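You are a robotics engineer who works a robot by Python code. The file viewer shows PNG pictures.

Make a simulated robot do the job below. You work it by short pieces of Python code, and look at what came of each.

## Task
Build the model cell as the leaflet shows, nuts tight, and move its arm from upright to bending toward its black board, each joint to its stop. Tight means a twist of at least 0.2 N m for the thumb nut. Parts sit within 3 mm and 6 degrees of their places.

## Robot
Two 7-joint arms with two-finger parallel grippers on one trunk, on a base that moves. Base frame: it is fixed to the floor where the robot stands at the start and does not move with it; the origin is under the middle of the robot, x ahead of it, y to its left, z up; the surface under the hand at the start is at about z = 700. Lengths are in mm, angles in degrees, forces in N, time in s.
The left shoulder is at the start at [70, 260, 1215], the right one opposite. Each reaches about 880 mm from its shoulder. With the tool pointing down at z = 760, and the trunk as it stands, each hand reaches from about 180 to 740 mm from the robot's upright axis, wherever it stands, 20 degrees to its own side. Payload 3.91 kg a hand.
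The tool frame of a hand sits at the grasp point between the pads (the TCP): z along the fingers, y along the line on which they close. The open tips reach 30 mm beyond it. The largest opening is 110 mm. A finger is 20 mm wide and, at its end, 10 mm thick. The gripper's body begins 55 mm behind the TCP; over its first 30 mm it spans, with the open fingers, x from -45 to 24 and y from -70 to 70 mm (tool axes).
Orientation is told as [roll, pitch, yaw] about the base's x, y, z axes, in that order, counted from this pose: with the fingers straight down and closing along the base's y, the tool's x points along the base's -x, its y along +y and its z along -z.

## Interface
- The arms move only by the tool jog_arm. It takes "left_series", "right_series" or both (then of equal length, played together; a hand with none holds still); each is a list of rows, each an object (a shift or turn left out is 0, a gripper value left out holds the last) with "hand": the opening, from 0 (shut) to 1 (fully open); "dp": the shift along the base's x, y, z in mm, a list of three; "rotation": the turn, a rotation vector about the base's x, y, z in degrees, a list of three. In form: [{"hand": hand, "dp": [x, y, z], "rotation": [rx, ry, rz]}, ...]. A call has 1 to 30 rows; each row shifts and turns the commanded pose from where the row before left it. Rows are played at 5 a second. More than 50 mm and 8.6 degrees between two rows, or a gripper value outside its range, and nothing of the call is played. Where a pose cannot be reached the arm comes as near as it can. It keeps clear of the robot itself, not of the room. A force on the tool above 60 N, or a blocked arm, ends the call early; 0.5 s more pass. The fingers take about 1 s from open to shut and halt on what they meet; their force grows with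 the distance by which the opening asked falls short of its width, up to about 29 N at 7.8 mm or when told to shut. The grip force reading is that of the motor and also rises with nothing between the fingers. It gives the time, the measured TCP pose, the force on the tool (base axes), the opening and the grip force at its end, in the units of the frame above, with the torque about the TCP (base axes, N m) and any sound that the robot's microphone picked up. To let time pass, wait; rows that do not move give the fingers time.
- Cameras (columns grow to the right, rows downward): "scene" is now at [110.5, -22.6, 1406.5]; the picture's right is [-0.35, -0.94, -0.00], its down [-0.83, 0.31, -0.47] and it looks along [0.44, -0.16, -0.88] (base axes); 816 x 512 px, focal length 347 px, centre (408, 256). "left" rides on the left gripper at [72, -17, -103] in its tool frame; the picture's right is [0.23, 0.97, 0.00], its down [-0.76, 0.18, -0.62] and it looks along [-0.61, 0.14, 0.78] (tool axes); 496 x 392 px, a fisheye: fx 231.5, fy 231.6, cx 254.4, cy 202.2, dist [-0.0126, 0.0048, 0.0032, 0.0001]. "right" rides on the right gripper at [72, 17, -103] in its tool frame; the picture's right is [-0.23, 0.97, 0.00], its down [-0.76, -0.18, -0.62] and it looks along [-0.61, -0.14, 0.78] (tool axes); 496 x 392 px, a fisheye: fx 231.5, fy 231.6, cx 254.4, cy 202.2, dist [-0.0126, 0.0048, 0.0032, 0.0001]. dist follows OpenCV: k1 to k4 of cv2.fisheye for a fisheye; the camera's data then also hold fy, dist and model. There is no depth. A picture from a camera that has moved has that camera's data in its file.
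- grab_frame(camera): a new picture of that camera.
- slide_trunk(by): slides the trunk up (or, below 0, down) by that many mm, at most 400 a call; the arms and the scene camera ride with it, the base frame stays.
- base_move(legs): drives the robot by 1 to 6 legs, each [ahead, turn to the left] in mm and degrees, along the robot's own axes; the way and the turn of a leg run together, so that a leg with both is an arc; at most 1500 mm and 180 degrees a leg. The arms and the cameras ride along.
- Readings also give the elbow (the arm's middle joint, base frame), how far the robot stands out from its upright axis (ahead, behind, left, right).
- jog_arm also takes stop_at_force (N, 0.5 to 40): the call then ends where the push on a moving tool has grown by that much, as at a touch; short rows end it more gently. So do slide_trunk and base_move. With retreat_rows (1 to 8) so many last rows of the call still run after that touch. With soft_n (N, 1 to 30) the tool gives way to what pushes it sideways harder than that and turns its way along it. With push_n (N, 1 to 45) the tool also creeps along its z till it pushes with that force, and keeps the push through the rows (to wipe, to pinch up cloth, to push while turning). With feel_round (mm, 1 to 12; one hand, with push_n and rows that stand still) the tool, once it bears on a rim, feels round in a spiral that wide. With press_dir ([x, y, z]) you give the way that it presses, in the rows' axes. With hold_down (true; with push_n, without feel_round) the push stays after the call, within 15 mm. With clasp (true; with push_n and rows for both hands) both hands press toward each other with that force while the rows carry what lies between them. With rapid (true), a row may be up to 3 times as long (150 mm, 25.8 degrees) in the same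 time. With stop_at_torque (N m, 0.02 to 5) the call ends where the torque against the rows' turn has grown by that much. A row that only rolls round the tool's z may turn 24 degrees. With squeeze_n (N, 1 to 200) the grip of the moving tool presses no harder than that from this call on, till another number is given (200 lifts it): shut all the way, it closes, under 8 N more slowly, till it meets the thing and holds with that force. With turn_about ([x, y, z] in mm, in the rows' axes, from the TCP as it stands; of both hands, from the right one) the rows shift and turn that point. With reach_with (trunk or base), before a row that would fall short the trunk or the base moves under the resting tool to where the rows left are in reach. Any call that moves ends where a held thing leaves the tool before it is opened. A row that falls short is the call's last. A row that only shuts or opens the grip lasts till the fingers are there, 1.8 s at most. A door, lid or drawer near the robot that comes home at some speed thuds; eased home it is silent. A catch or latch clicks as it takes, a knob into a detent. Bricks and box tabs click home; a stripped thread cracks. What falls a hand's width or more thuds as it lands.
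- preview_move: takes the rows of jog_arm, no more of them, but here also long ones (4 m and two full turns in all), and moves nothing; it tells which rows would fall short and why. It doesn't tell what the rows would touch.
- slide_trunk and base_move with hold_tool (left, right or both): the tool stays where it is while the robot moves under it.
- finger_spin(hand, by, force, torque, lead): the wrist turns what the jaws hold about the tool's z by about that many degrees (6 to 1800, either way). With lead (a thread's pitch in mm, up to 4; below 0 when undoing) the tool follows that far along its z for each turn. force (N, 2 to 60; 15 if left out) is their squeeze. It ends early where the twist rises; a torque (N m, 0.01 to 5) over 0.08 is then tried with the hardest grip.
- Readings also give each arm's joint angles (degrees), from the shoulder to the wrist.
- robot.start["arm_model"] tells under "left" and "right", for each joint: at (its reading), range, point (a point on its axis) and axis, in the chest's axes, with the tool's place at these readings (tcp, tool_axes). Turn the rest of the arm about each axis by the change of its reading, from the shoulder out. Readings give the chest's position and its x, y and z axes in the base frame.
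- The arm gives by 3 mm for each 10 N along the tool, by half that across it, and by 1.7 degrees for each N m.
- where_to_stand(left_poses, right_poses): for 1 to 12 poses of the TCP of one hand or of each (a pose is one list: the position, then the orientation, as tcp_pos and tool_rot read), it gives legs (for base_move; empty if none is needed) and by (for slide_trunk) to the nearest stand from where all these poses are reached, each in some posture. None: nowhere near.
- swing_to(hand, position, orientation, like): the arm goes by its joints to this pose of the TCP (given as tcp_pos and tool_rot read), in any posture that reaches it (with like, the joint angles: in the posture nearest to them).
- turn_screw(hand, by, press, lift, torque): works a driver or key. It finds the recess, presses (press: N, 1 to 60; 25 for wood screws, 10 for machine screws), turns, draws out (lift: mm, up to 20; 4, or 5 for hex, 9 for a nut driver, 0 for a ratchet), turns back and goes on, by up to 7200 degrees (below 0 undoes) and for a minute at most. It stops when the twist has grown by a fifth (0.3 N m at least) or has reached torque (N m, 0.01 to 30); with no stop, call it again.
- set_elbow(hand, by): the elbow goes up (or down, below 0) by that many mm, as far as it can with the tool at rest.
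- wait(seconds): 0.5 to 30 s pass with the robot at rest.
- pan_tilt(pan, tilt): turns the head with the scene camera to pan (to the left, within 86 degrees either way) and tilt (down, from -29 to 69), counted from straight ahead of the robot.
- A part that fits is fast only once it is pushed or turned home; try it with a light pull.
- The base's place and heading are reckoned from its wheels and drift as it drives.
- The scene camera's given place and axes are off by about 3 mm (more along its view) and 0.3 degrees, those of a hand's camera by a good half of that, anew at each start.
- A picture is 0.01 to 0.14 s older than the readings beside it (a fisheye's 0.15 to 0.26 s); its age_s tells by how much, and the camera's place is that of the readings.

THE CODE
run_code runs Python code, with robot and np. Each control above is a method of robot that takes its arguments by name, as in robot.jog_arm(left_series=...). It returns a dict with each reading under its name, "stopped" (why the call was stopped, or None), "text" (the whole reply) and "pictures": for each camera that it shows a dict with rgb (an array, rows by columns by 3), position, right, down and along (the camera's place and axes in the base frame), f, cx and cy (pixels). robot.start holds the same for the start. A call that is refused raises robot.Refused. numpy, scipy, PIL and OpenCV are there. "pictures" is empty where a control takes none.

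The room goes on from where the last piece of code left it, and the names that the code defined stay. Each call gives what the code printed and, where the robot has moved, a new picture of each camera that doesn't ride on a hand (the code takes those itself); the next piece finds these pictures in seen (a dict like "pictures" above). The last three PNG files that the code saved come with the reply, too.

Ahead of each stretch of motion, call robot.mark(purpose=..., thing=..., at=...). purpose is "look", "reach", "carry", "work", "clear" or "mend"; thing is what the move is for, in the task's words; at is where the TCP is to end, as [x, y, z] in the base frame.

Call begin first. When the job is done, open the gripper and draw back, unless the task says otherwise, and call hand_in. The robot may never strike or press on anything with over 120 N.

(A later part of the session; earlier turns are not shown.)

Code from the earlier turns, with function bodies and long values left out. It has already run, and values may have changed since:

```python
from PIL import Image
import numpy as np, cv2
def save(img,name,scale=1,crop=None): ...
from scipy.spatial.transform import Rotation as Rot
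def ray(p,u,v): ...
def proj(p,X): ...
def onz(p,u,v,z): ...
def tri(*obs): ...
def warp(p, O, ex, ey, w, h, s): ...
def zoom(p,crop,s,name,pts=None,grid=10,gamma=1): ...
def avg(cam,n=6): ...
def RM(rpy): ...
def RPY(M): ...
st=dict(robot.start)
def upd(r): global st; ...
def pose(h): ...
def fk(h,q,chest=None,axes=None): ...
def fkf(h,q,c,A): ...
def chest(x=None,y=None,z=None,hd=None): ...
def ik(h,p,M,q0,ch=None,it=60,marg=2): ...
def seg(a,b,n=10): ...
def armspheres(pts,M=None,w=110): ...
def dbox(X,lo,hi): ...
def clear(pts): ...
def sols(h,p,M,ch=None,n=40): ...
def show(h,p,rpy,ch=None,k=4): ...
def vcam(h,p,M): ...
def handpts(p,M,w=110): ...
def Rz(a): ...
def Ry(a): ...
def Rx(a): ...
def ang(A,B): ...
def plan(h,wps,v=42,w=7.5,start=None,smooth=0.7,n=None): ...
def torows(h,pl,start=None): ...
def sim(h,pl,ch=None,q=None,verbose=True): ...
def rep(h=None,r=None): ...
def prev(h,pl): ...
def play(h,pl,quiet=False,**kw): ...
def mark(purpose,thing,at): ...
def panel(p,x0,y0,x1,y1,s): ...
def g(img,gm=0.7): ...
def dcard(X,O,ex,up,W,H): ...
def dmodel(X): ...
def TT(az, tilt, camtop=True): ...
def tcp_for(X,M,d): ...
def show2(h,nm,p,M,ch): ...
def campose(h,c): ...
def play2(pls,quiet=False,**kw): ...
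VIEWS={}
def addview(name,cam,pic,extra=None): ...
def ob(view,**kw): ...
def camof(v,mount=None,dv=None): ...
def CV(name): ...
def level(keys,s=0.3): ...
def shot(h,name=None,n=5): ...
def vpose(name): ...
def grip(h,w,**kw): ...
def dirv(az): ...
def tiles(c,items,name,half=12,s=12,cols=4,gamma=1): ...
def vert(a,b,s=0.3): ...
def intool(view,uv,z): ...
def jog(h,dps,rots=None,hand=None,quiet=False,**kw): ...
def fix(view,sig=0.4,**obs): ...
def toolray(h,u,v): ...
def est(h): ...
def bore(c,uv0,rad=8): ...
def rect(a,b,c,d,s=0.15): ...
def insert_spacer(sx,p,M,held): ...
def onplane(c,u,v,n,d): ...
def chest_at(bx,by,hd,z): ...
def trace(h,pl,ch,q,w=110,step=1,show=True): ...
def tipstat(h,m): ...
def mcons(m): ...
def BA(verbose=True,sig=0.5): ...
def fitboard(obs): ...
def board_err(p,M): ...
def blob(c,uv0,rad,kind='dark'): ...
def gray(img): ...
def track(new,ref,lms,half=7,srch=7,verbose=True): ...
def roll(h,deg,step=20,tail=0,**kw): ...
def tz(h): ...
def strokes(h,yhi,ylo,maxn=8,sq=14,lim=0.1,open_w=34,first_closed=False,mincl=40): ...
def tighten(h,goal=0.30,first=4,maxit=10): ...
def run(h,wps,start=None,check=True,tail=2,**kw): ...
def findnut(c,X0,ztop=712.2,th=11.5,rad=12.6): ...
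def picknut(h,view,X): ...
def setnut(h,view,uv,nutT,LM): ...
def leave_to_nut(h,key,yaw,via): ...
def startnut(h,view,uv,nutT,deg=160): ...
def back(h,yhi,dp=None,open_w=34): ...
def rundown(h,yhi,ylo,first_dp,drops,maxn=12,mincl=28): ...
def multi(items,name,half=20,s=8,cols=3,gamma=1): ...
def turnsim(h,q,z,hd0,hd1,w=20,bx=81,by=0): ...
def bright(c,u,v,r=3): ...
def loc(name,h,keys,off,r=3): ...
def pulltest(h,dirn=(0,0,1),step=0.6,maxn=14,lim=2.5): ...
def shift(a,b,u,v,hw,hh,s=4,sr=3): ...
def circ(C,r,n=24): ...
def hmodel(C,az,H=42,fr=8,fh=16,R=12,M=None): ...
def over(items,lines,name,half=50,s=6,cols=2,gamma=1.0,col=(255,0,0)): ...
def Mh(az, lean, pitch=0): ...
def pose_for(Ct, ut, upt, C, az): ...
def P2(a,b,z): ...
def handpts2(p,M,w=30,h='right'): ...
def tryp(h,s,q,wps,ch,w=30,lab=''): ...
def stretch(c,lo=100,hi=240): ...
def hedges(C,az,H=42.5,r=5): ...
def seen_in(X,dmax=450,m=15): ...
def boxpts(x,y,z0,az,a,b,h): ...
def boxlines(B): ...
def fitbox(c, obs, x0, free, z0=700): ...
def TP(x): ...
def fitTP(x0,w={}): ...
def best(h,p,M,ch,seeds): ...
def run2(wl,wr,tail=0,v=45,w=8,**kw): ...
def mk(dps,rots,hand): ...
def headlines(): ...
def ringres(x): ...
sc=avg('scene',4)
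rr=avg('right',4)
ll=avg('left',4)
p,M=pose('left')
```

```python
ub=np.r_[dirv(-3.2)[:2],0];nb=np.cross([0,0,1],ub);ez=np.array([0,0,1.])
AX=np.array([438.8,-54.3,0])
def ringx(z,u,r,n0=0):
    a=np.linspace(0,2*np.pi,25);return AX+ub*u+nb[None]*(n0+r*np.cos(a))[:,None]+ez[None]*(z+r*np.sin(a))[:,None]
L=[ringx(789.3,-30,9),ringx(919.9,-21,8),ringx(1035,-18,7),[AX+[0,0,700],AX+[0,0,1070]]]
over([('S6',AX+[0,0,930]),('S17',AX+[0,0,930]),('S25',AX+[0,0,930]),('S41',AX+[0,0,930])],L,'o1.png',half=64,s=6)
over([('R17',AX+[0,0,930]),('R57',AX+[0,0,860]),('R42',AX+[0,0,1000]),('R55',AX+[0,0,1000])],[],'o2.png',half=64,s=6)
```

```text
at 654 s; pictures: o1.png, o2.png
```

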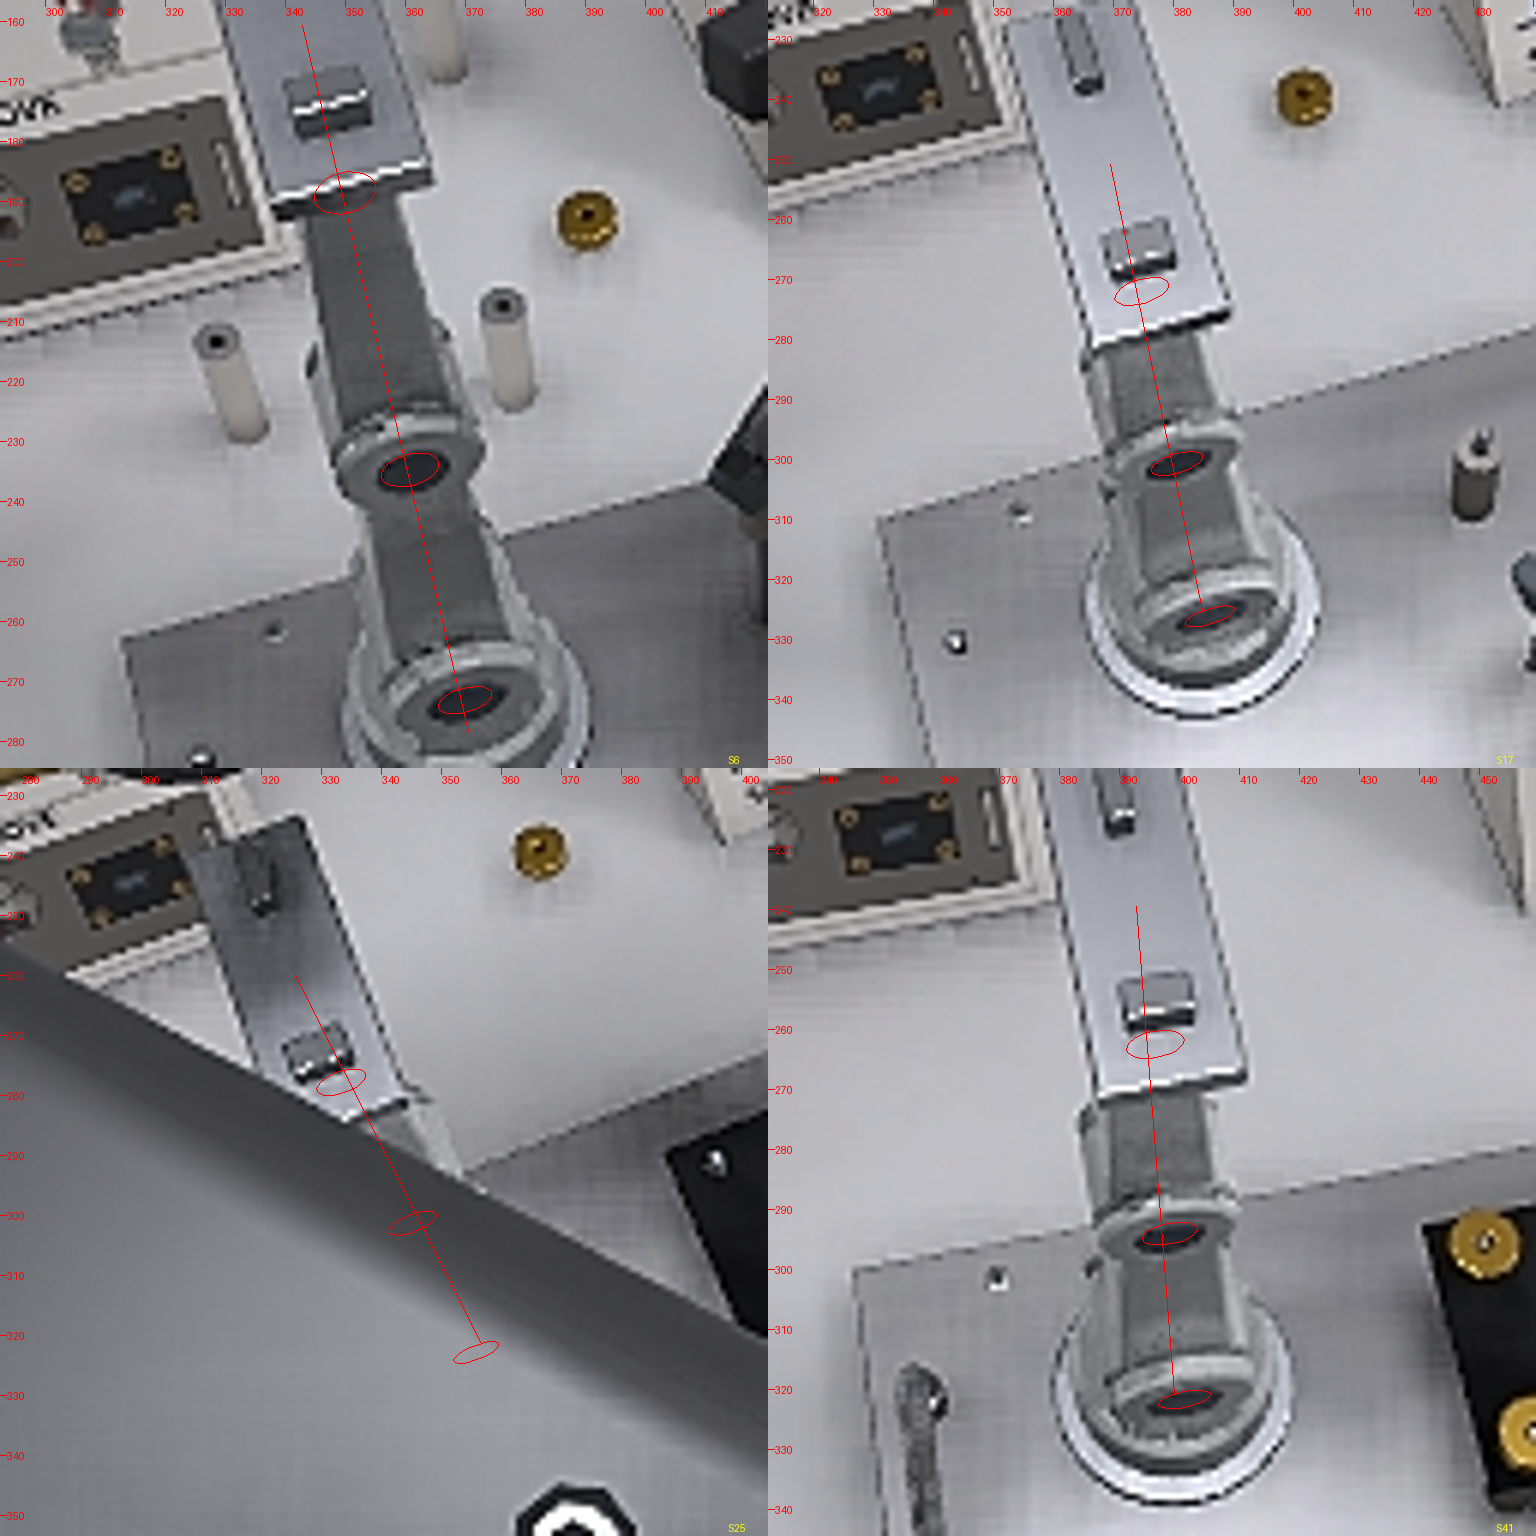

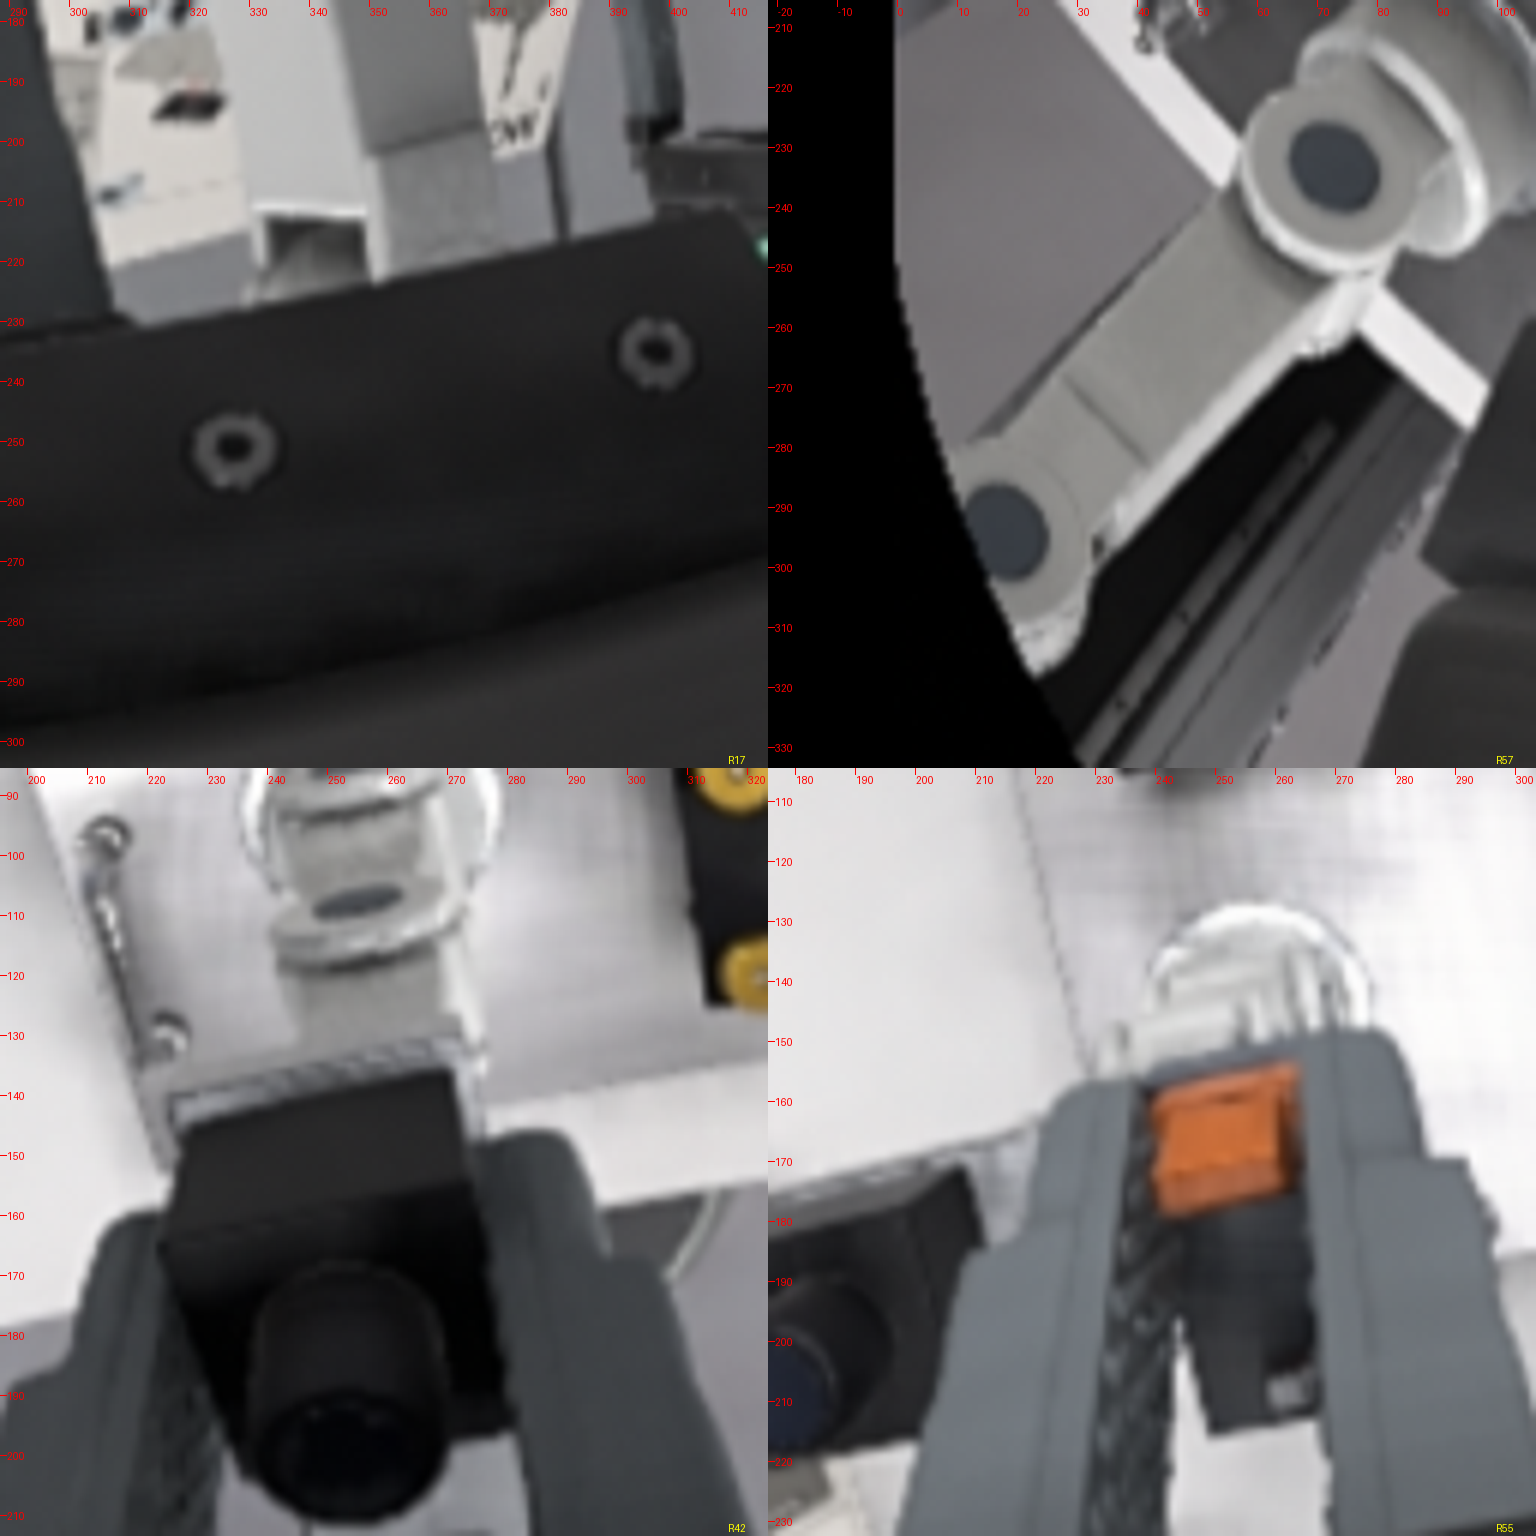

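```python
ZS,ZE,ZW=789.3,919.9,1038.
def Ru(a): return Rot.from_rotvec(ub*a,degrees=True).as_matrix()
SH=AX+[0,0,ZS]
def model(a1,a2,a3=0):
    E=SH+Ru(a1)@ez*(ZE-ZS);W=E+Ru(a1+a2)@ez*(ZW-ZE);P=W+Ru(a1+a2+a3)@ez*(1069-ZW);return E,W,P
def fgrip(a1,a2,zg,pit,back=0):
    E,W,P=model(a1,a2);M=Ru(a1+a2)@Mh(-93.2,0,pit);return E+Ru(a1+a2)@ez*(zg-ZE)-M[:,2]*back,M
q0=np.array(st['left_joint angles'],float)
p0,M0=pose('left')
for zc in (1384,1330,1280):
  ch=chest(z=zc)
  for pit in (70,80,90):
    s=(p0,M0);q=q0.copy()
    if zc!=1384: q,_,_=ik('left',p0,M0,q,ch,it=100)
    G,MG=fgrip(0,0,988,pit)
    wps=[(p0+[0,0,32],M0,55),(p0+[-5,90,30],Mh(-55,0,25),70),(G-MG[:,2]*110+[0,0,40],Mh(-85,0,pit-8),70),(G-MG[:,2]*70,MG,70),(G,MG,70)]
    s,q=tryp('left',s,q,wps,ch,70,'z%d pit%d app'%(zc,pit))
    out=[]
    for a1,a2 in ((12,0),(25,0),(25,20),(25,40),(25,55),(30,60)):
        p,M=fgrip(a1,a2,988,pit);q,e,pts=ik('left',p,M,q,ch,it=100);out.append('%.1f'%e)
    print('    arc',out,q.round(),pts[3].round(),pts[5].round())
```

```text
z1384 pit70 app clr 33 4 err 0.1 q [  49.   28.  -97.  106.  -11.    1. -136.] elb [ 407.  415. 1153.]
    arc ['0.0', '0.0', '0.0', '11.0', '70.7', '116.1'] [  60.  -21. -101.   66.  -82.  -26.  -95.] [ 446.  101. 1209.] [ 435. -123. 1084.]
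z1384 pit80 app clr 38 5 err 0.0 q [  44.   28.  -95.  101.   -5.   13. -140.] elb [ 386.  416. 1132.]
    arc ['0.0', '0.0', '0.0', '0.0', '32.3', '76.8'] [  56.  -21.  -94.   64.  -82.  -33. -100.] [ 434.  100. 1191.] [ 431. -134. 1086.]
z1384 pit90 app clr 40 5 err 0.1 q [  39.   27.  -93.   95.   -0.   25. -142.] elb [ 368.  409. 1112.]
    arc ['0.0', '0.0', '0.0', '0.0', '0.0', '38.9'] [  51.  -21.  -85.   63.  -82.  -40. -107.] [ 419.  100. 1171.] [ 429. -143. 1089.]
z1330 pit70 app clr 33 4 err 0.1 q [  65.   27. -112.  114.    1.   -3. -125.] elb [ 457.  413. 1169.]
    arc ['0.0', '0.0', '0.0', '14.2', '73.3', '118.6'] [  72.  -21. -104.   76.  -82.  -13.  -85.] [ 474.  102. 1215.] [ 445. -120. 1089.]
z1330 pit80 app clr 38 5 err 0.8 q [  70.   22. -131.  109.   27.    5. -124.] elb [ 477.  387. 1187.]
    arc ['0.0', '0.0', '0.0', '0.0', '35.6', '80.2'] [ 68. -21. -99.  75. -82. -19. -88.] [ 467.  101. 1198.] [ 440. -129. 1089.]
z1330 pit90 app clr 40 5 err 2.4 q [  63.   23. -128.  104.   33.   15. -126.] elb [ 457.  390. 1150.]
    arc ['0.0', '0.0', '0.0', '0.0', '0.0', '42.4'] [ 64. -21. -94.  73. -82. -25. -92.] [ 458.  101. 1178.] [ 436. -139. 1089.]
z1280 pit70 app clr 33 4 err 5.8 q [  82.   22. -130.  120.   17.   -7. -116.] elb [ 500.  386. 1208.]
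    arc ['0.0', '0.0', '0.1', '16.3', '74.2', '119.2'] [  81.  -21. -104.   83.  -82.   -5.  -79.] [ 488.  102. 1217.] [ 451. -119. 1092.]
z1280 pit80 app clr 38 5 err 8.8 q [  73.   26. -125.  117.   20.    1. -123.] elb [ 477.  406. 1158.]
    arc ['0.0', '0.0', '0.0', '0.0', '37.6', '81.8'] [  77.  -21. -100.   82.  -82.  -10.  -81.] [ 484.  101. 1199.] [ 445. -128. 1091.]
z1280 pit90 app clr 40 5 err 11.2 q [  65.   27. -121.  112.   25.   11. -127.] elb [ 455.  413. 1116.]
    arc ['0.0', '0.0', '0.0', '0.0', '1.7', '44.9'] [ 73. -21. -95.  80. -82. -16. -84.] [ 478.  101. 1179.] [ 440. -136. 1090.]
at 654 s; pictures: none, as the robot has not moved
```

```python
ch=chest()
print([j['range'] for j in robot.start['arm_model']['left']['joints']] if 'joints' in robot.start['arm_model']['left'] else robot.start['arm_model']['left'])
for pit in (95,100,105):
    s=(p0,M0);q=q0.copy()
    G,MG=fgrip(0,0,988,pit)
    wps=[(p0+[0,0,32],M0,55),(p0+[-5,100,25],Mh(-55,0,30),70),(G+nb*125+[0,0,40],Mh(-85,0,pit-15),70),(G-MG[:,2]*75,MG,70),(G,MG,70)]
    s,q=tryp('left',s,q,wps,ch,70,'pit%d app'%(pit))
    out=[]
    for a1,a2 in ((12,0),(25,0),(25,20),(25,40),(25,55),(30,60),(35,65)):
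        p,M=fgrip(a1,a2,988,pit);q,e,pts=ik('left',p,M,q,ch,it=100);out.append('%.1f'%e)
        if a2 in (0,55):print('     ',a1,a2,q.round(),pts[3].round(),pts[5].round())
    print('    arc',out)
def hgrip(a1,a2,a3,off,back=0):
    E,W,P=model(a1,a2,a3);R=Ru(a1+a2+a3);M=R@Mh(86.8,0,-90+off);return P-M[:,2]*back,M
pr,Mr=pose('right');qr=np.array(st['right_joint angles'],float)
for off in (-25,-15,-5,0):
    G,MG=hgrip(25,55,0,off)
    s,q=tryp('right',(pr,Mr),qr.copy(),[(G-MG[:,2]*80,MG,110)],ch,110,'off %d'%off)
    out=[]
    for a3 in (0,25,50,75,100,115):
        p,M=hgrip(25,55,a3,off);q,e,pts=ik('right',p,M,q,ch,it=100);out.append('%.1f'%e)
        if a3 in (0,50,100):print('     ',a3,p.round(),M[:,2].round(2),q.round(),pts[3].round(),pts[5].round())
    print('    arc',out)
```

```text
{'at': [124.46, -8.71, -128.72, 86.62, -47.07, 36.35, -172.46], 'range': [[-66.0, 170.0], [-23.0, 147.0], [-147.0, 147.0], [2.0, 144.0], [-84.0, 84.0], [-115.0, 115.0], [-172.0, 172.0]], 'point': [[69.8, 188.1, 0.0], [69.8, 260.4, 0.0], [162.3, 243.3, 63.5], [386.2, 179.3, 193.6], [481.5, -4.7, 84.8], [527.1, -10.8, 22.3], [527.1, -10.8, -32.7]], 'axis': [[0.0, -1.0, 0.0002], [-0.5659, 0.0002, 0.8245], [-0.815, 0.1512, -0.5594], [0.5196, 0.6182, -0.5898], [-0.7984, 0.1055, -0.5928], [0.1311, 0.9914, -0.0002], [-0.0002, 0.0003, 1.0]], 'slides': [False, False, False, False, False, False, False], 'tcp': [527.1, -10.8, -167.7], 'tool_axes': [[-1.0, -0.0001, -0.0002], [-0.0001, 1.0, -0.0003], [0.0002, -0.0003, -1.0]]}
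pit95 app clr 39 3 err 0.0 q [  37.   26.  -92.   92.    1.   31. -143.] elb [ 357.  402. 1101.]
      12 0 [  41.   22.  -94.   96.   -4.   14. -141.] [ 385.  379. 1112.] [ 447.   93. 1007.]
      25 0 [  46.   15.  -96.   96.  -11.   -2. -136.] [ 414.  336. 1123.] [ 444.   40. 1034.]
      25 55 [  64.  -18. -102.   75.  -63.  -22.  -97.] [ 463.  122. 1222.] [ 435. -127. 1103.]
    arc ['0.0', '0.0', '0.0', '0.0', '0.0', '34.9', '61.9']
pit100 app clr 38 3 err 0.0 q [  35.   25.  -91.   88.    4.   37. -143.] elb [ 349.  394. 1091.]
      12 0 [  39.   22.  -93.   93.   -2.   20. -142.] [ 376.  375. 1102.] [447.  94. 990.]
      25 0 [  44.   16.  -95.   94.   -8.    4. -139.] [ 403.  338. 1113.] [ 444.   45. 1019.]
      25 55 [  62.  -14. -101.   79.  -58.  -24. -100.] [ 467.  145. 1212.] [ 436. -111. 1098.]
    arc ['0.0', '0.0', '0.0', '0.0', '0.0', '3.3', '70.5']
pit105 app clr 36 3 err 0.0 q [  35.   23.  -94.   84.   12.   43. -140.] elb [ 350.  383. 1087.]
      12 0 [  40.   21.  -98.   90.    6.   26. -140.] [ 378.  369. 1102.] [447.  94. 974.]
      25 0 [  45.   16. -100.   91.   -0.   10. -138.] [ 405.  336. 1114.] [ 445.   49. 1002.]
      25 55 [  64.  -11. -105.   83.  -50.  -22. -101.] [ 474.  164. 1215.] [ 437.  -96. 1092.]
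    arc ['0.0', '0.0', '0.0', '0.0', '0.0', '0.0', '47.5']
off -25 clr -13 0 err 0.0 q [  90.   -3. -132.  119.  -82.    0.  -56.] elb [ 533. -214. 1364.]
      0 [ 428. -256.  934.] [-0.03 -0.57 -0.82] [  82.    2. -139.  113.  -79.  -10.  -62.] [ 529. -247. 1310.] [ 434. -147. 1089.]
      50 [ 428. -249.  908.] [ 0.01  0.26 -0.97] [  78.   46. -131.  120.  -33.  -24. -117.] [ 431. -511. 1306.] [ 425. -298. 1092.]
      100 [ 429. -226.  897.] [ 0.05  0.9  -0.42] [  54.   56. -123.   97.   10.   28. -143.] [ 340. -556. 1232.] [ 420. -397.  978.]
    arc ['0.0', '0.0', '0.0', '0.0', '0.0', '0.0']
off -15 clr 34 2 err 0.0 q [  91.    8. -127.  126.  -80.   -8.  -58.] elb [ 536. -280. 1371.]
      0 [ 428. -256.  934.] [-0.02 -0.42 -0.91] [  82.   12. -133.  118.  -77.  -18.  -66.] [ 526. -309. 1311.] [ 432. -176. 1106.]
      50 [ 428. -249.  908.] [ 0.02  0.42 -0.91] [  71.   54. -123.  118.  -27.  -16. -130.] [ 384. -549. 1289.] [ 423. -329. 1080.]
      100 [ 429. -226.  897.] [ 0.05  0.96 -0.26] [  45.   55. -115.   90.   14.   41. -142.] [ 322. -550. 1204.] [ 419. -409.  946.]
    arc ['0.0', '0.0', '0.0', '0.0', '0.0', '0.0']
off -5 clr 79 31 err 0.0 q [  93.   18. -127.  132.  -75.  -15.  -64.] elb [ 526. -347. 1383.]
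      0 [ 428. -256.  934.] [-0.01 -0.26 -0.97] [  82.   21. -130.  122.  -71.  -24.  -74.] [ 515. -367. 1316.] [ 430. -207. 1117.]
      50 [ 428. -249.  908.] [ 0.03  0.57 -0.82] [  66.   59. -121.  115.  -19.   -6. -138.] [ 355. -567. 1280.] [ 422. -358. 1064.]
      100 [ 429. -226.  897.] [ 0.06  0.99 -0.09] [  37.   52. -108.   82.   22.   53. -138.] [ 307. -537. 1172.] [ 419. -415.  914.]
    arc ['0.0', '0.0', '0.0', '0.0', '0.0', '0.0']
off 0 clr 99 47 err 0.0 q [  93.   24. -126.  134.  -71.  -18.  -69.] elb [ 516. -383. 1385.]
      0 [ 428. -256.  934.] [-0.01 -0.17 -0.98] [  82.   26. -129.  123.  -67.  -27.  -80.] [ 504. -398. 1317.] [ 429. -223. 1121.]
      50 [ 428. -249.  908.] [ 0.04  0.64 -0.77] [  64.   60. -120.  112.  -15.   -0. -141.] [ 344. -572. 1276.] [ 421. -371. 1054.]
      100 [ 429. -226.  897.] [0.06 1.   0.  ] [  32.   50. -104.   77.   25.   60. -135.] [ 298. -527. 1155.] [ 419. -415.  897.]
    arc ['0.0', '0.1', '0.0', '0.0', '0.0', '0.0']
at 654 s; pictures: none, as the robot has not moved
```

```python
PIT=102
G,MG=fgrip(0,0,988,PIT)
p0,M0=est('left')
wps=[(p0+[0,0,32],M0,56,25),(p0+[-8,95,22],Mh(-55,0,28),66),(G+nb*120+[0,0,45],Mh(-85,0,PIT-18),66),(G-MG[:,2]*85,MG,66)]
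pl=plan('left',wps,start=(p0,M0,54))
q=q0.copy()
for p_,M_,g in pl:
    q,e,pts=ik('left',p_,M_,q,ch)
    print(p_.round(),M_[:,2].round(2),q.round(),'e%.1f arm %.0f hand %.0f'%(e,clear(pts),dmodel(handpts2(p_,M_,g,'left')).min()))
```

```text
[ 468.  -57. 1142.] [ 0.  0. -1.] [ 108.  -11. -105.  105.  -68.   12.   -3.] e0.0 arm 78 hand 6
[ 468.  -54. 1156.] [ 0.01 -0.01 -1.  ] [ 109.  -10. -104.  107.  -68.   12.   -3.] e0.0 arm 92 hand 7
[ 467.  -43. 1163.] [ 0.06 -0.05 -1.  ] [ 110.   -7. -103.  112.  -67.    9.   -3.] e0.0 arm 99 hand 3
[ 465.  -27. 1163.] [ 0.11 -0.11 -0.99] [ 110.   -4. -103.  119.  -65.    2.   -5.] e0.0 arm 99 hand 3
[ 464.   -9. 1161.] [ 0.17 -0.18 -0.97] [ 110.    0. -104.  126.  -64.   -6.   -8.] e0.0 arm 101 hand 1
[ 462.    8. 1159.] [ 0.21 -0.26 -0.94] [ 109.    5. -105.  132.  -62.  -13.  -12.] e0.0 arm 107 hand 5
[ 461.   26. 1156.] [ 0.25 -0.34 -0.91] [ 107.   10. -106.  137.  -61.  -21.  -18.] e0.0 arm 116 hand 18
[ 459.   37. 1149.] [ 0.27 -0.43 -0.86] [ 103.   15. -106.  140.  -58.  -29.  -27.] e0.0 arm 121 hand 28
[ 458.   42. 1137.] [ 0.28 -0.53 -0.8 ] [  95.   22. -105.  142.  -53.  -35.  -41.] e0.0 arm 121 hand 32
[ 456.   45. 1122.] [ 0.28 -0.63 -0.73] [  84.   31. -101.  141.  -45.  -39.  -62.] e0.0 arm 122 hand 36
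[ 454.   48. 1108.] [ 0.27 -0.72 -0.65] [ 72.  39. -96. 139. -34. -37. -84.] e0.0 arm 126 hand 39
[ 453.   52. 1094.] [ 0.25 -0.79 -0.56] [  62.   44.  -92.  136.  -24.  -31. -103.] e0.0 arm 132 hand 43
[ 451.   55. 1080.] [ 0.22 -0.86 -0.46] [  54.   47.  -90.  132.  -15.  -21. -117.] e0.0 arm 140 hand 44
[ 449.   58. 1066.] [ 0.19 -0.92 -0.35] [  48.   49.  -90.  127.   -9.  -10. -127.] e0.0 arm 148 hand 46
[ 448.   61. 1052.] [ 0.15 -0.96 -0.25] [  44.   49.  -90.  122.   -5.    1. -133.] e0.0 arm 151 hand 51
[ 446.   62. 1036.] [ 0.1  -0.98 -0.14] [  41.   48.  -90.  115.   -2.   13. -138.] e0.0 arm 154 hand 54
[ 445.   55. 1016.] [ 0.05 -1.   -0.02] [  38.   44.  -90.  107.    1.   25. -141.] e0.0 arm 149 hand 51
[444.  43. 995.] [ 0.   -1.    0.09] [  36.   39.  -91.   98.    3.   36. -142.] e0.0 arm 137 hand 41
[444.  33. 978.] [-0.04 -0.98  0.17] [  34.   35.  -90.   89.    5.   45. -143.] e0.0 arm 125 hand 33
[443.  29. 970.] [-0.05 -0.98  0.21] [  33.   33.  -90.   86.    5.   49. -143.] e0.0 arm 120 hand 28
at 654 s; pictures: none, as the robot has not moved
```

```python
mark('clear','ring light',p0+[0,0,40])
r=jog('left',[[0,0,-0.6],[0,0,0]],hand=[54,54],quiet=True)
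print(st['left_grip_width'],st['left_force'])
wps=[(p0+[0,0,42],M0,56,25),(p0+[-8,95,30],Mh(-55,0,26),66),(G+nb*120+[0,0,45],Mh(-85,0,PIT-18),66),(G-MG[:,2]*85,MG,66)]
mark('reach','model arm',G-MG[:,2]*85)
r=run('left',wps)
c=shot('left','L57');zoom(c,(0,0,496,392),2.5,'l.png',grid=20)
addview('S43','scene',avg('scene',5))
```

```text
53.8 [-0.4, 0.1, -0.6]
sim 20 rows; arm clr 79 hand clr 7 err 0.1 [  33.   33.  -90.   86.    5.   49. -143.] [ 330.  441. 1104.]
left t 660.1 tcp [442.8, 29.2, 968.8] rot [-178.8, 77.8, -92.2] F [-0.3, -0.4, -0.7] T [0.0, 0.0, 0.0] w 65.8 0.2 
   q [33.1, 32.3, -89.9, 84.8, 4.7, 49.9, -143.4] elb [331.2, 440.1, 1103.5] clr 120 chest [82.3, -1.2, 1385.8]
   left_mean force : [-0.09, 0.33, 0.06]
   right_mean force : [0.48, 0.17, 0.67]
   left joints allow a turn about the tool's z of : [60.0, -360.0]
at 660 s; pictures: scene, l.png
```

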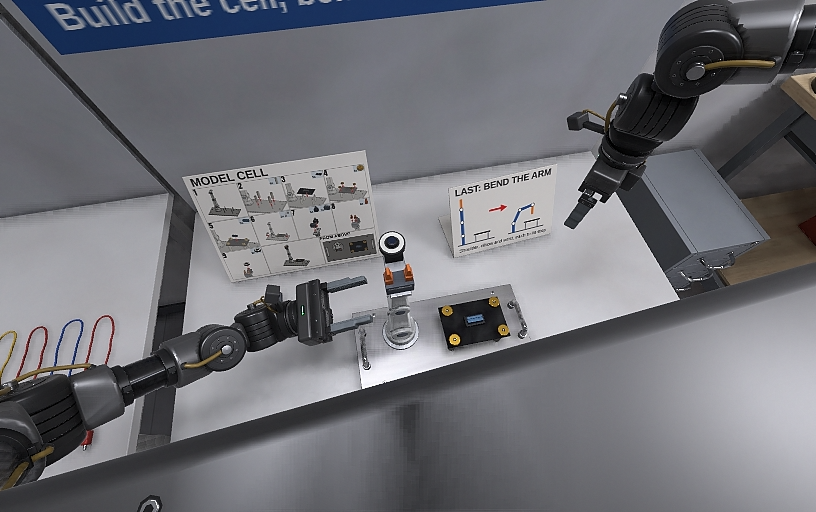

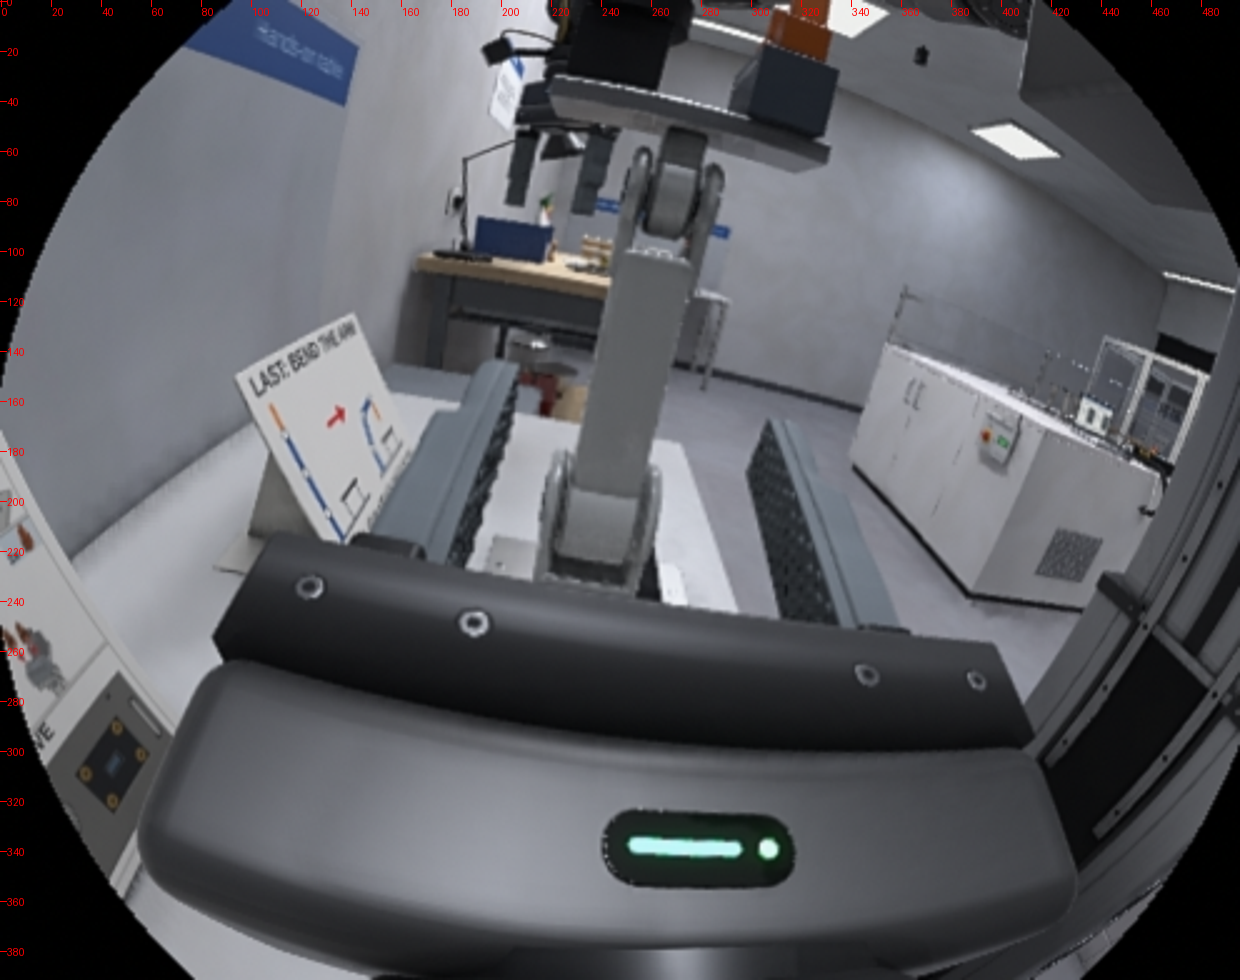

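```python
def mp(u,n,z): return AX+ub*u+nb*n+ez*z
c=CV('L57')
L=[ringx(ZE,21,20),ringx(ZE,-21,20),ringx(1040,16,16),ringx(1040,-16,16),[mp(0,0,900),mp(0,0,1100)],
   [mp(45.4,16.5,1071.4),mp(-45.4,16.5,1071.4),mp(-45.4,16.5,1065.4),mp(45.4,16.5,1065.4),mp(45.4,16.5,1071.4)]]
over([('L57',(272,70)),('L57',(245,180))],L,'o1.png',half=64,s=7,gamma=0.8)
over([('L57',(272,70)),('L57',(245,180))],[],'o2.png',half=64,s=7,gamma=0.8)
s=CV('S43');zoom(s,(350,215,450,355),8,'o3.png')
```

```text
at 660 s; pictures: o1.png, o2.png, o3.png
```

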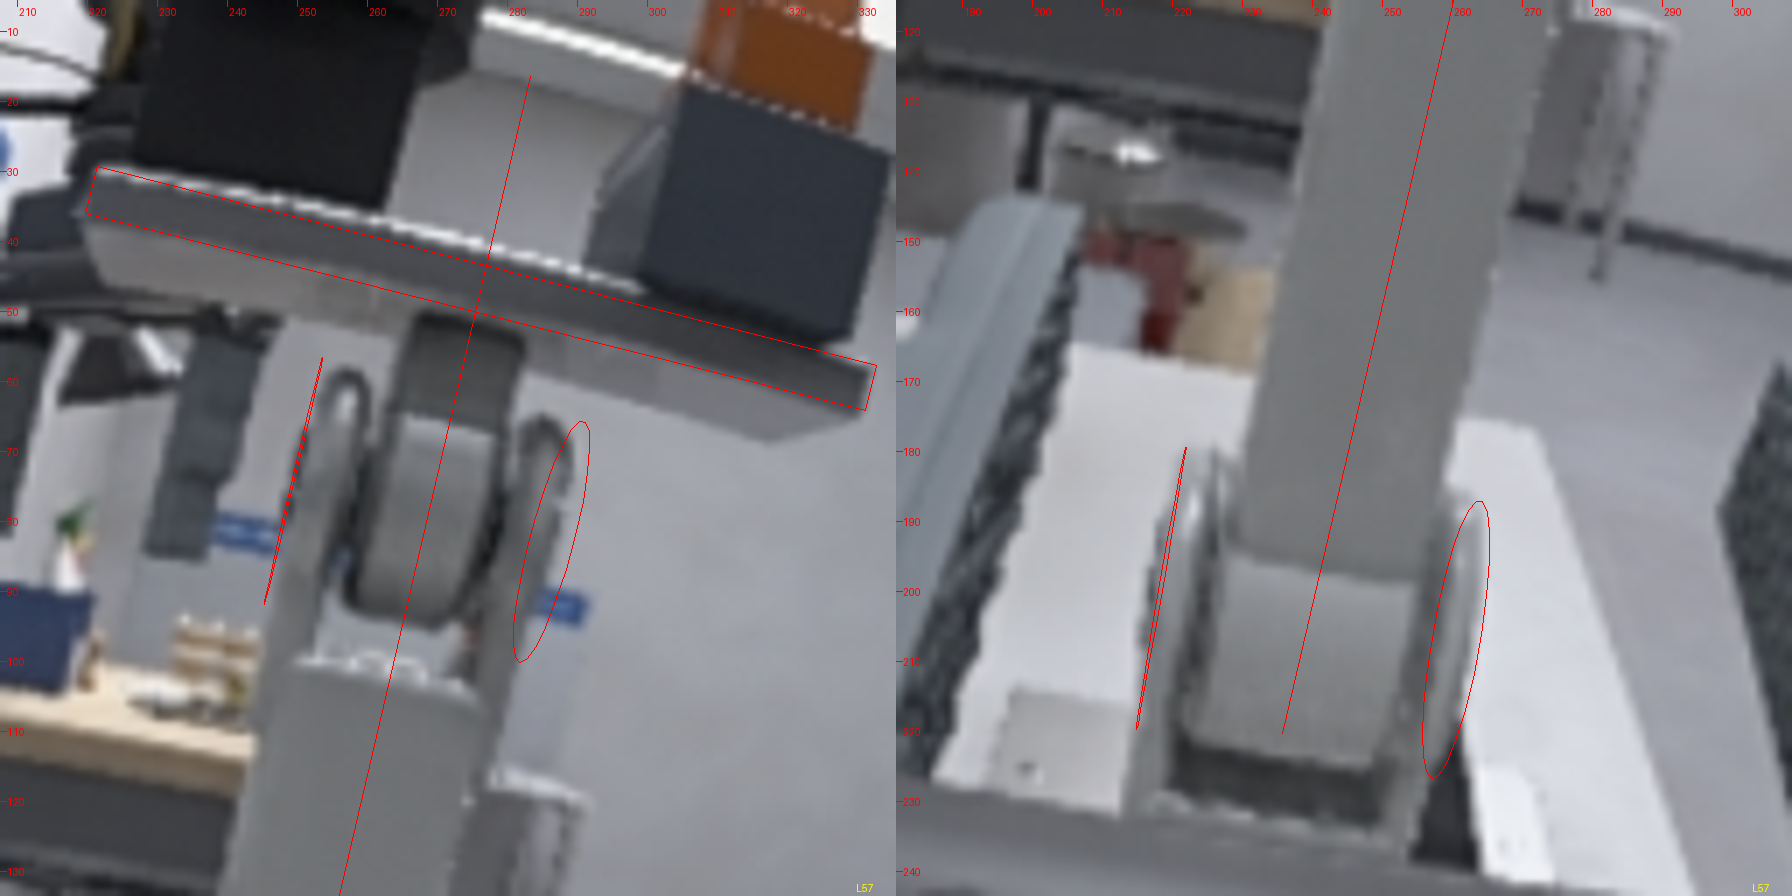

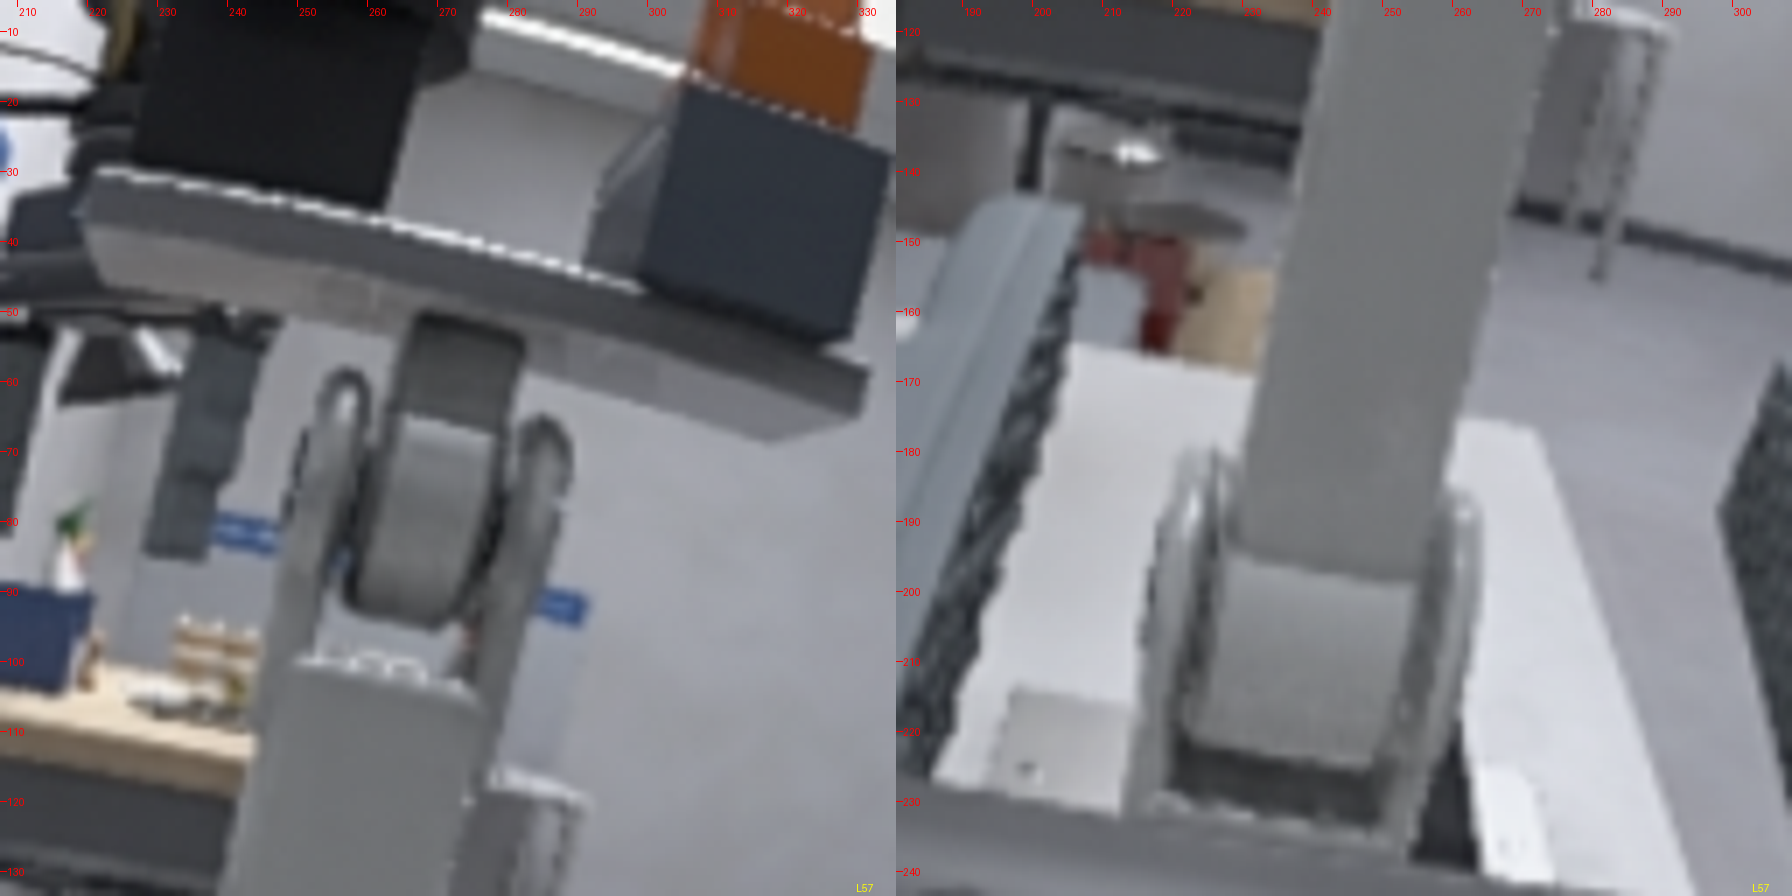

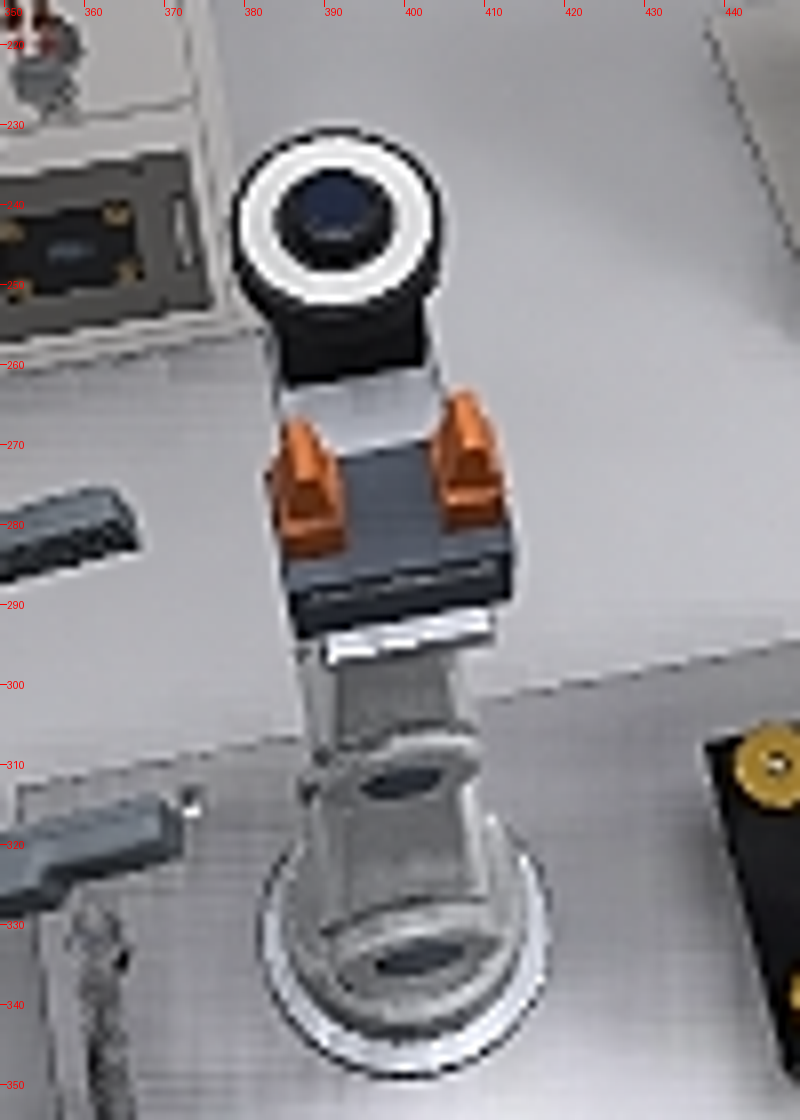

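```python
def tom(X): d=np.array(X)-AX;return np.array([d@ub,d@nb,d[2]])
for lab,uv,n in (('hubbot',(265,94.8),0),('cheekT+',(257,58.3),0),('cheekT-',(285,65),0),('cap+',(248.5,75),0),('linktop',(263,103),13),('L',(235,155),13),('R',(264.3,160),13),('L2',(230,180),13),('R2',(260,182),13),('elbhubtop',(241,196.5),13)):
    print(lab,tom(onplane(c,*uv,nb,nb@AX+n)).round(1))
G,MG=fgrip(0,0,988,PIT)
mark('reach','model arm',G)
r=run('left',[(G,MG,48)],v=28,tail=1,stop_at_force=None) if False else run('left',[(G,MG,48)],v=28,tail=2)
c=shot('left','L58');zoom(c,(100,0,400,300),3,'l.png',grid=20)
```

```text
hubbot [  -0.9    0.  1025.1]
cheekT+ [  12.9    0.  1055.3]
cheekT- [ -11.4   -0.  1055.4]
cap+ [  16.5    0.  1039.1]
linktop [   0.4   13.  1017.9]
L [ 13.6  13.  970.3]
R [-11.7  13.  970.9]
L2 [ 13.6  13.  947.2]
R2 [-12.7  13.  950.5]
elbhubtop [  1.   13.  933.3]
sim 5 rows; arm clr 37 hand clr 4 err 0.0 [  34.   24.  -90.   86.    4.   40. -143.] [ 345.  389. 1088.]
left t 661.6 tcp [438.4, -54.8, 988.0] rot [178.7, 77.8, -94.7] F [0.5, -0.5, -0.3] T [0.01, 0.0, -0.01] w 48.3 0.0 
   q [33.7, 23.7, -89.9, 86.1, 4.1, 40.1, -143.2] elb [342.3, 389.9, 1088.5] clr 35 chest [82.4, -1.1, 1385.8]
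   left_mean force : [0.02, -0.21, 0.04]
   right_mean force : [-0.06, -0.11, -0.46]
   left joints allow a turn about the tool's z of : [60.0, -360.0]
at 662 s; pictures: scene, l.png
```

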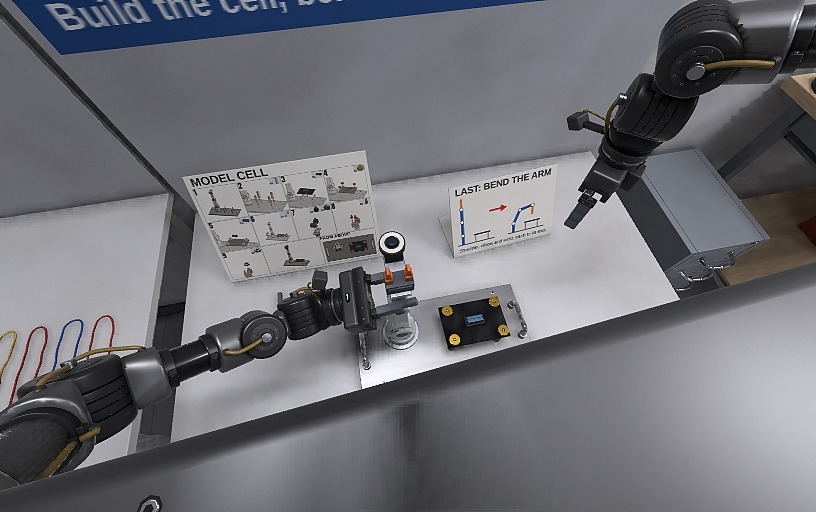

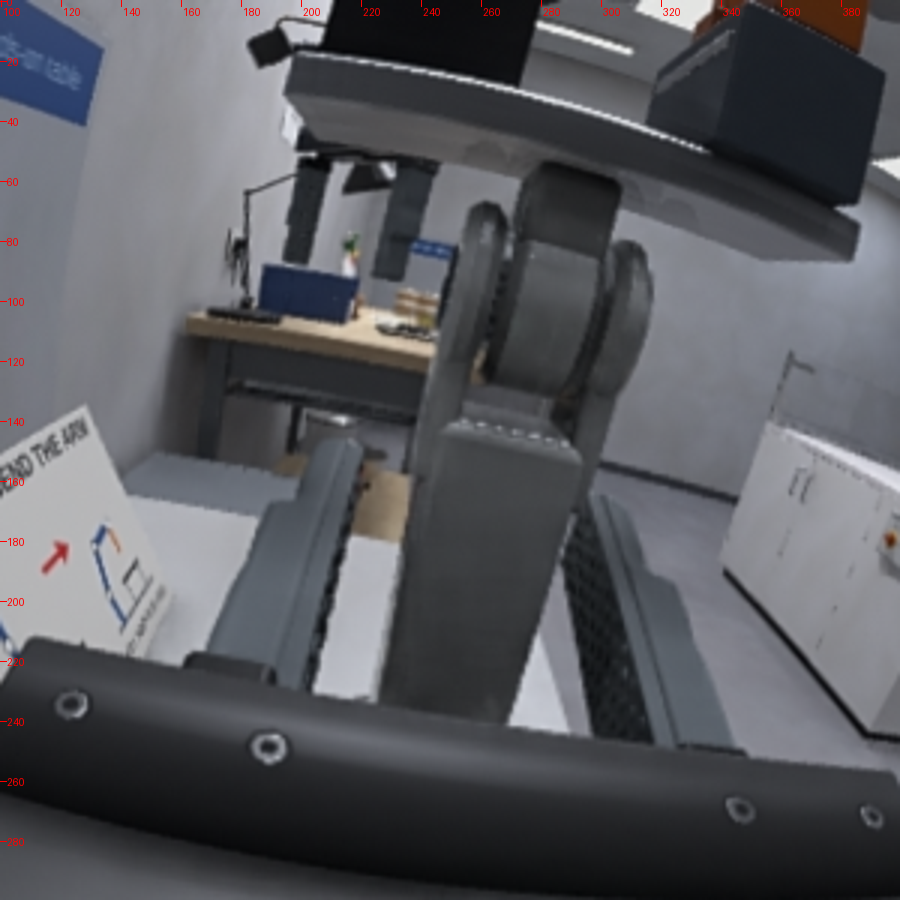

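```python
ZW=1040.
p,M=vpose('L58');print(p,M[:,1],ub,ang(M,MG))
for lab,uv,n in (('L',(232.8,190),13),('R',(281,198),13),('L2',(226,230),13),('R2',(269,238),13),('topL',(246.5,143),13),('topR',(293,153),13)):
    X=onplane(c,*uv,nb,nb@AX+n);print(lab,tom(X).round(1),(M.T@(X-p)).round(1))
```

```text
[439.   -54.79 988.32] [-1.    0.06  0.01] [ 1.   -0.06  0.  ] 0.35664713735246695
L [ 13.9  13.  993.9] [  8.4 -13.6 -12. ]
R [-11.   13.  994.5] [  8.8  11.3 -11.9]
L2 [ 13.2  13.  969.8] [-15.2 -13.  -17.1]
R2 [-11.3  13.  969.1] [-16.   11.5 -17.2]
topL [  12.3   13.  1018.5] [ 32.4 -11.8  -6.9]
topR [ -10.4   13.  1018.7] [32.5 10.8 -6.8]
at 662 s; pictures: none, as the robot has not moved
```

```python
mark('reach','model arm',G+ub*0.6)
r=jog('left',[ub*0.6,[0,0,0],[0,0,0],[0,0,0]],hand=[0,0,0,0])
```

```text
left t 663.0 tcp [438.7, -54.9, 987.9] rot [179.1, 77.9, -94.3] F [0.8, 0.4, 0.0] T [-0.01, -0.07, 0.1] w 26.1 28.9 
   q [33.7, 23.7, -89.8, 86.1, 4.2, 40.0, -143.2] elb [342.3, 389.9, 1088.5] clr 35 chest [82.3, -1.2, 1385.8]
   left_mean force : [-0.35, -0.01, 0.24]
   right_mean force : [0.27, -0.13, 0.32]
   left joints allow a turn about the tool's z of : [60.0, -360.0]
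at 663 s; pictures: scene
```

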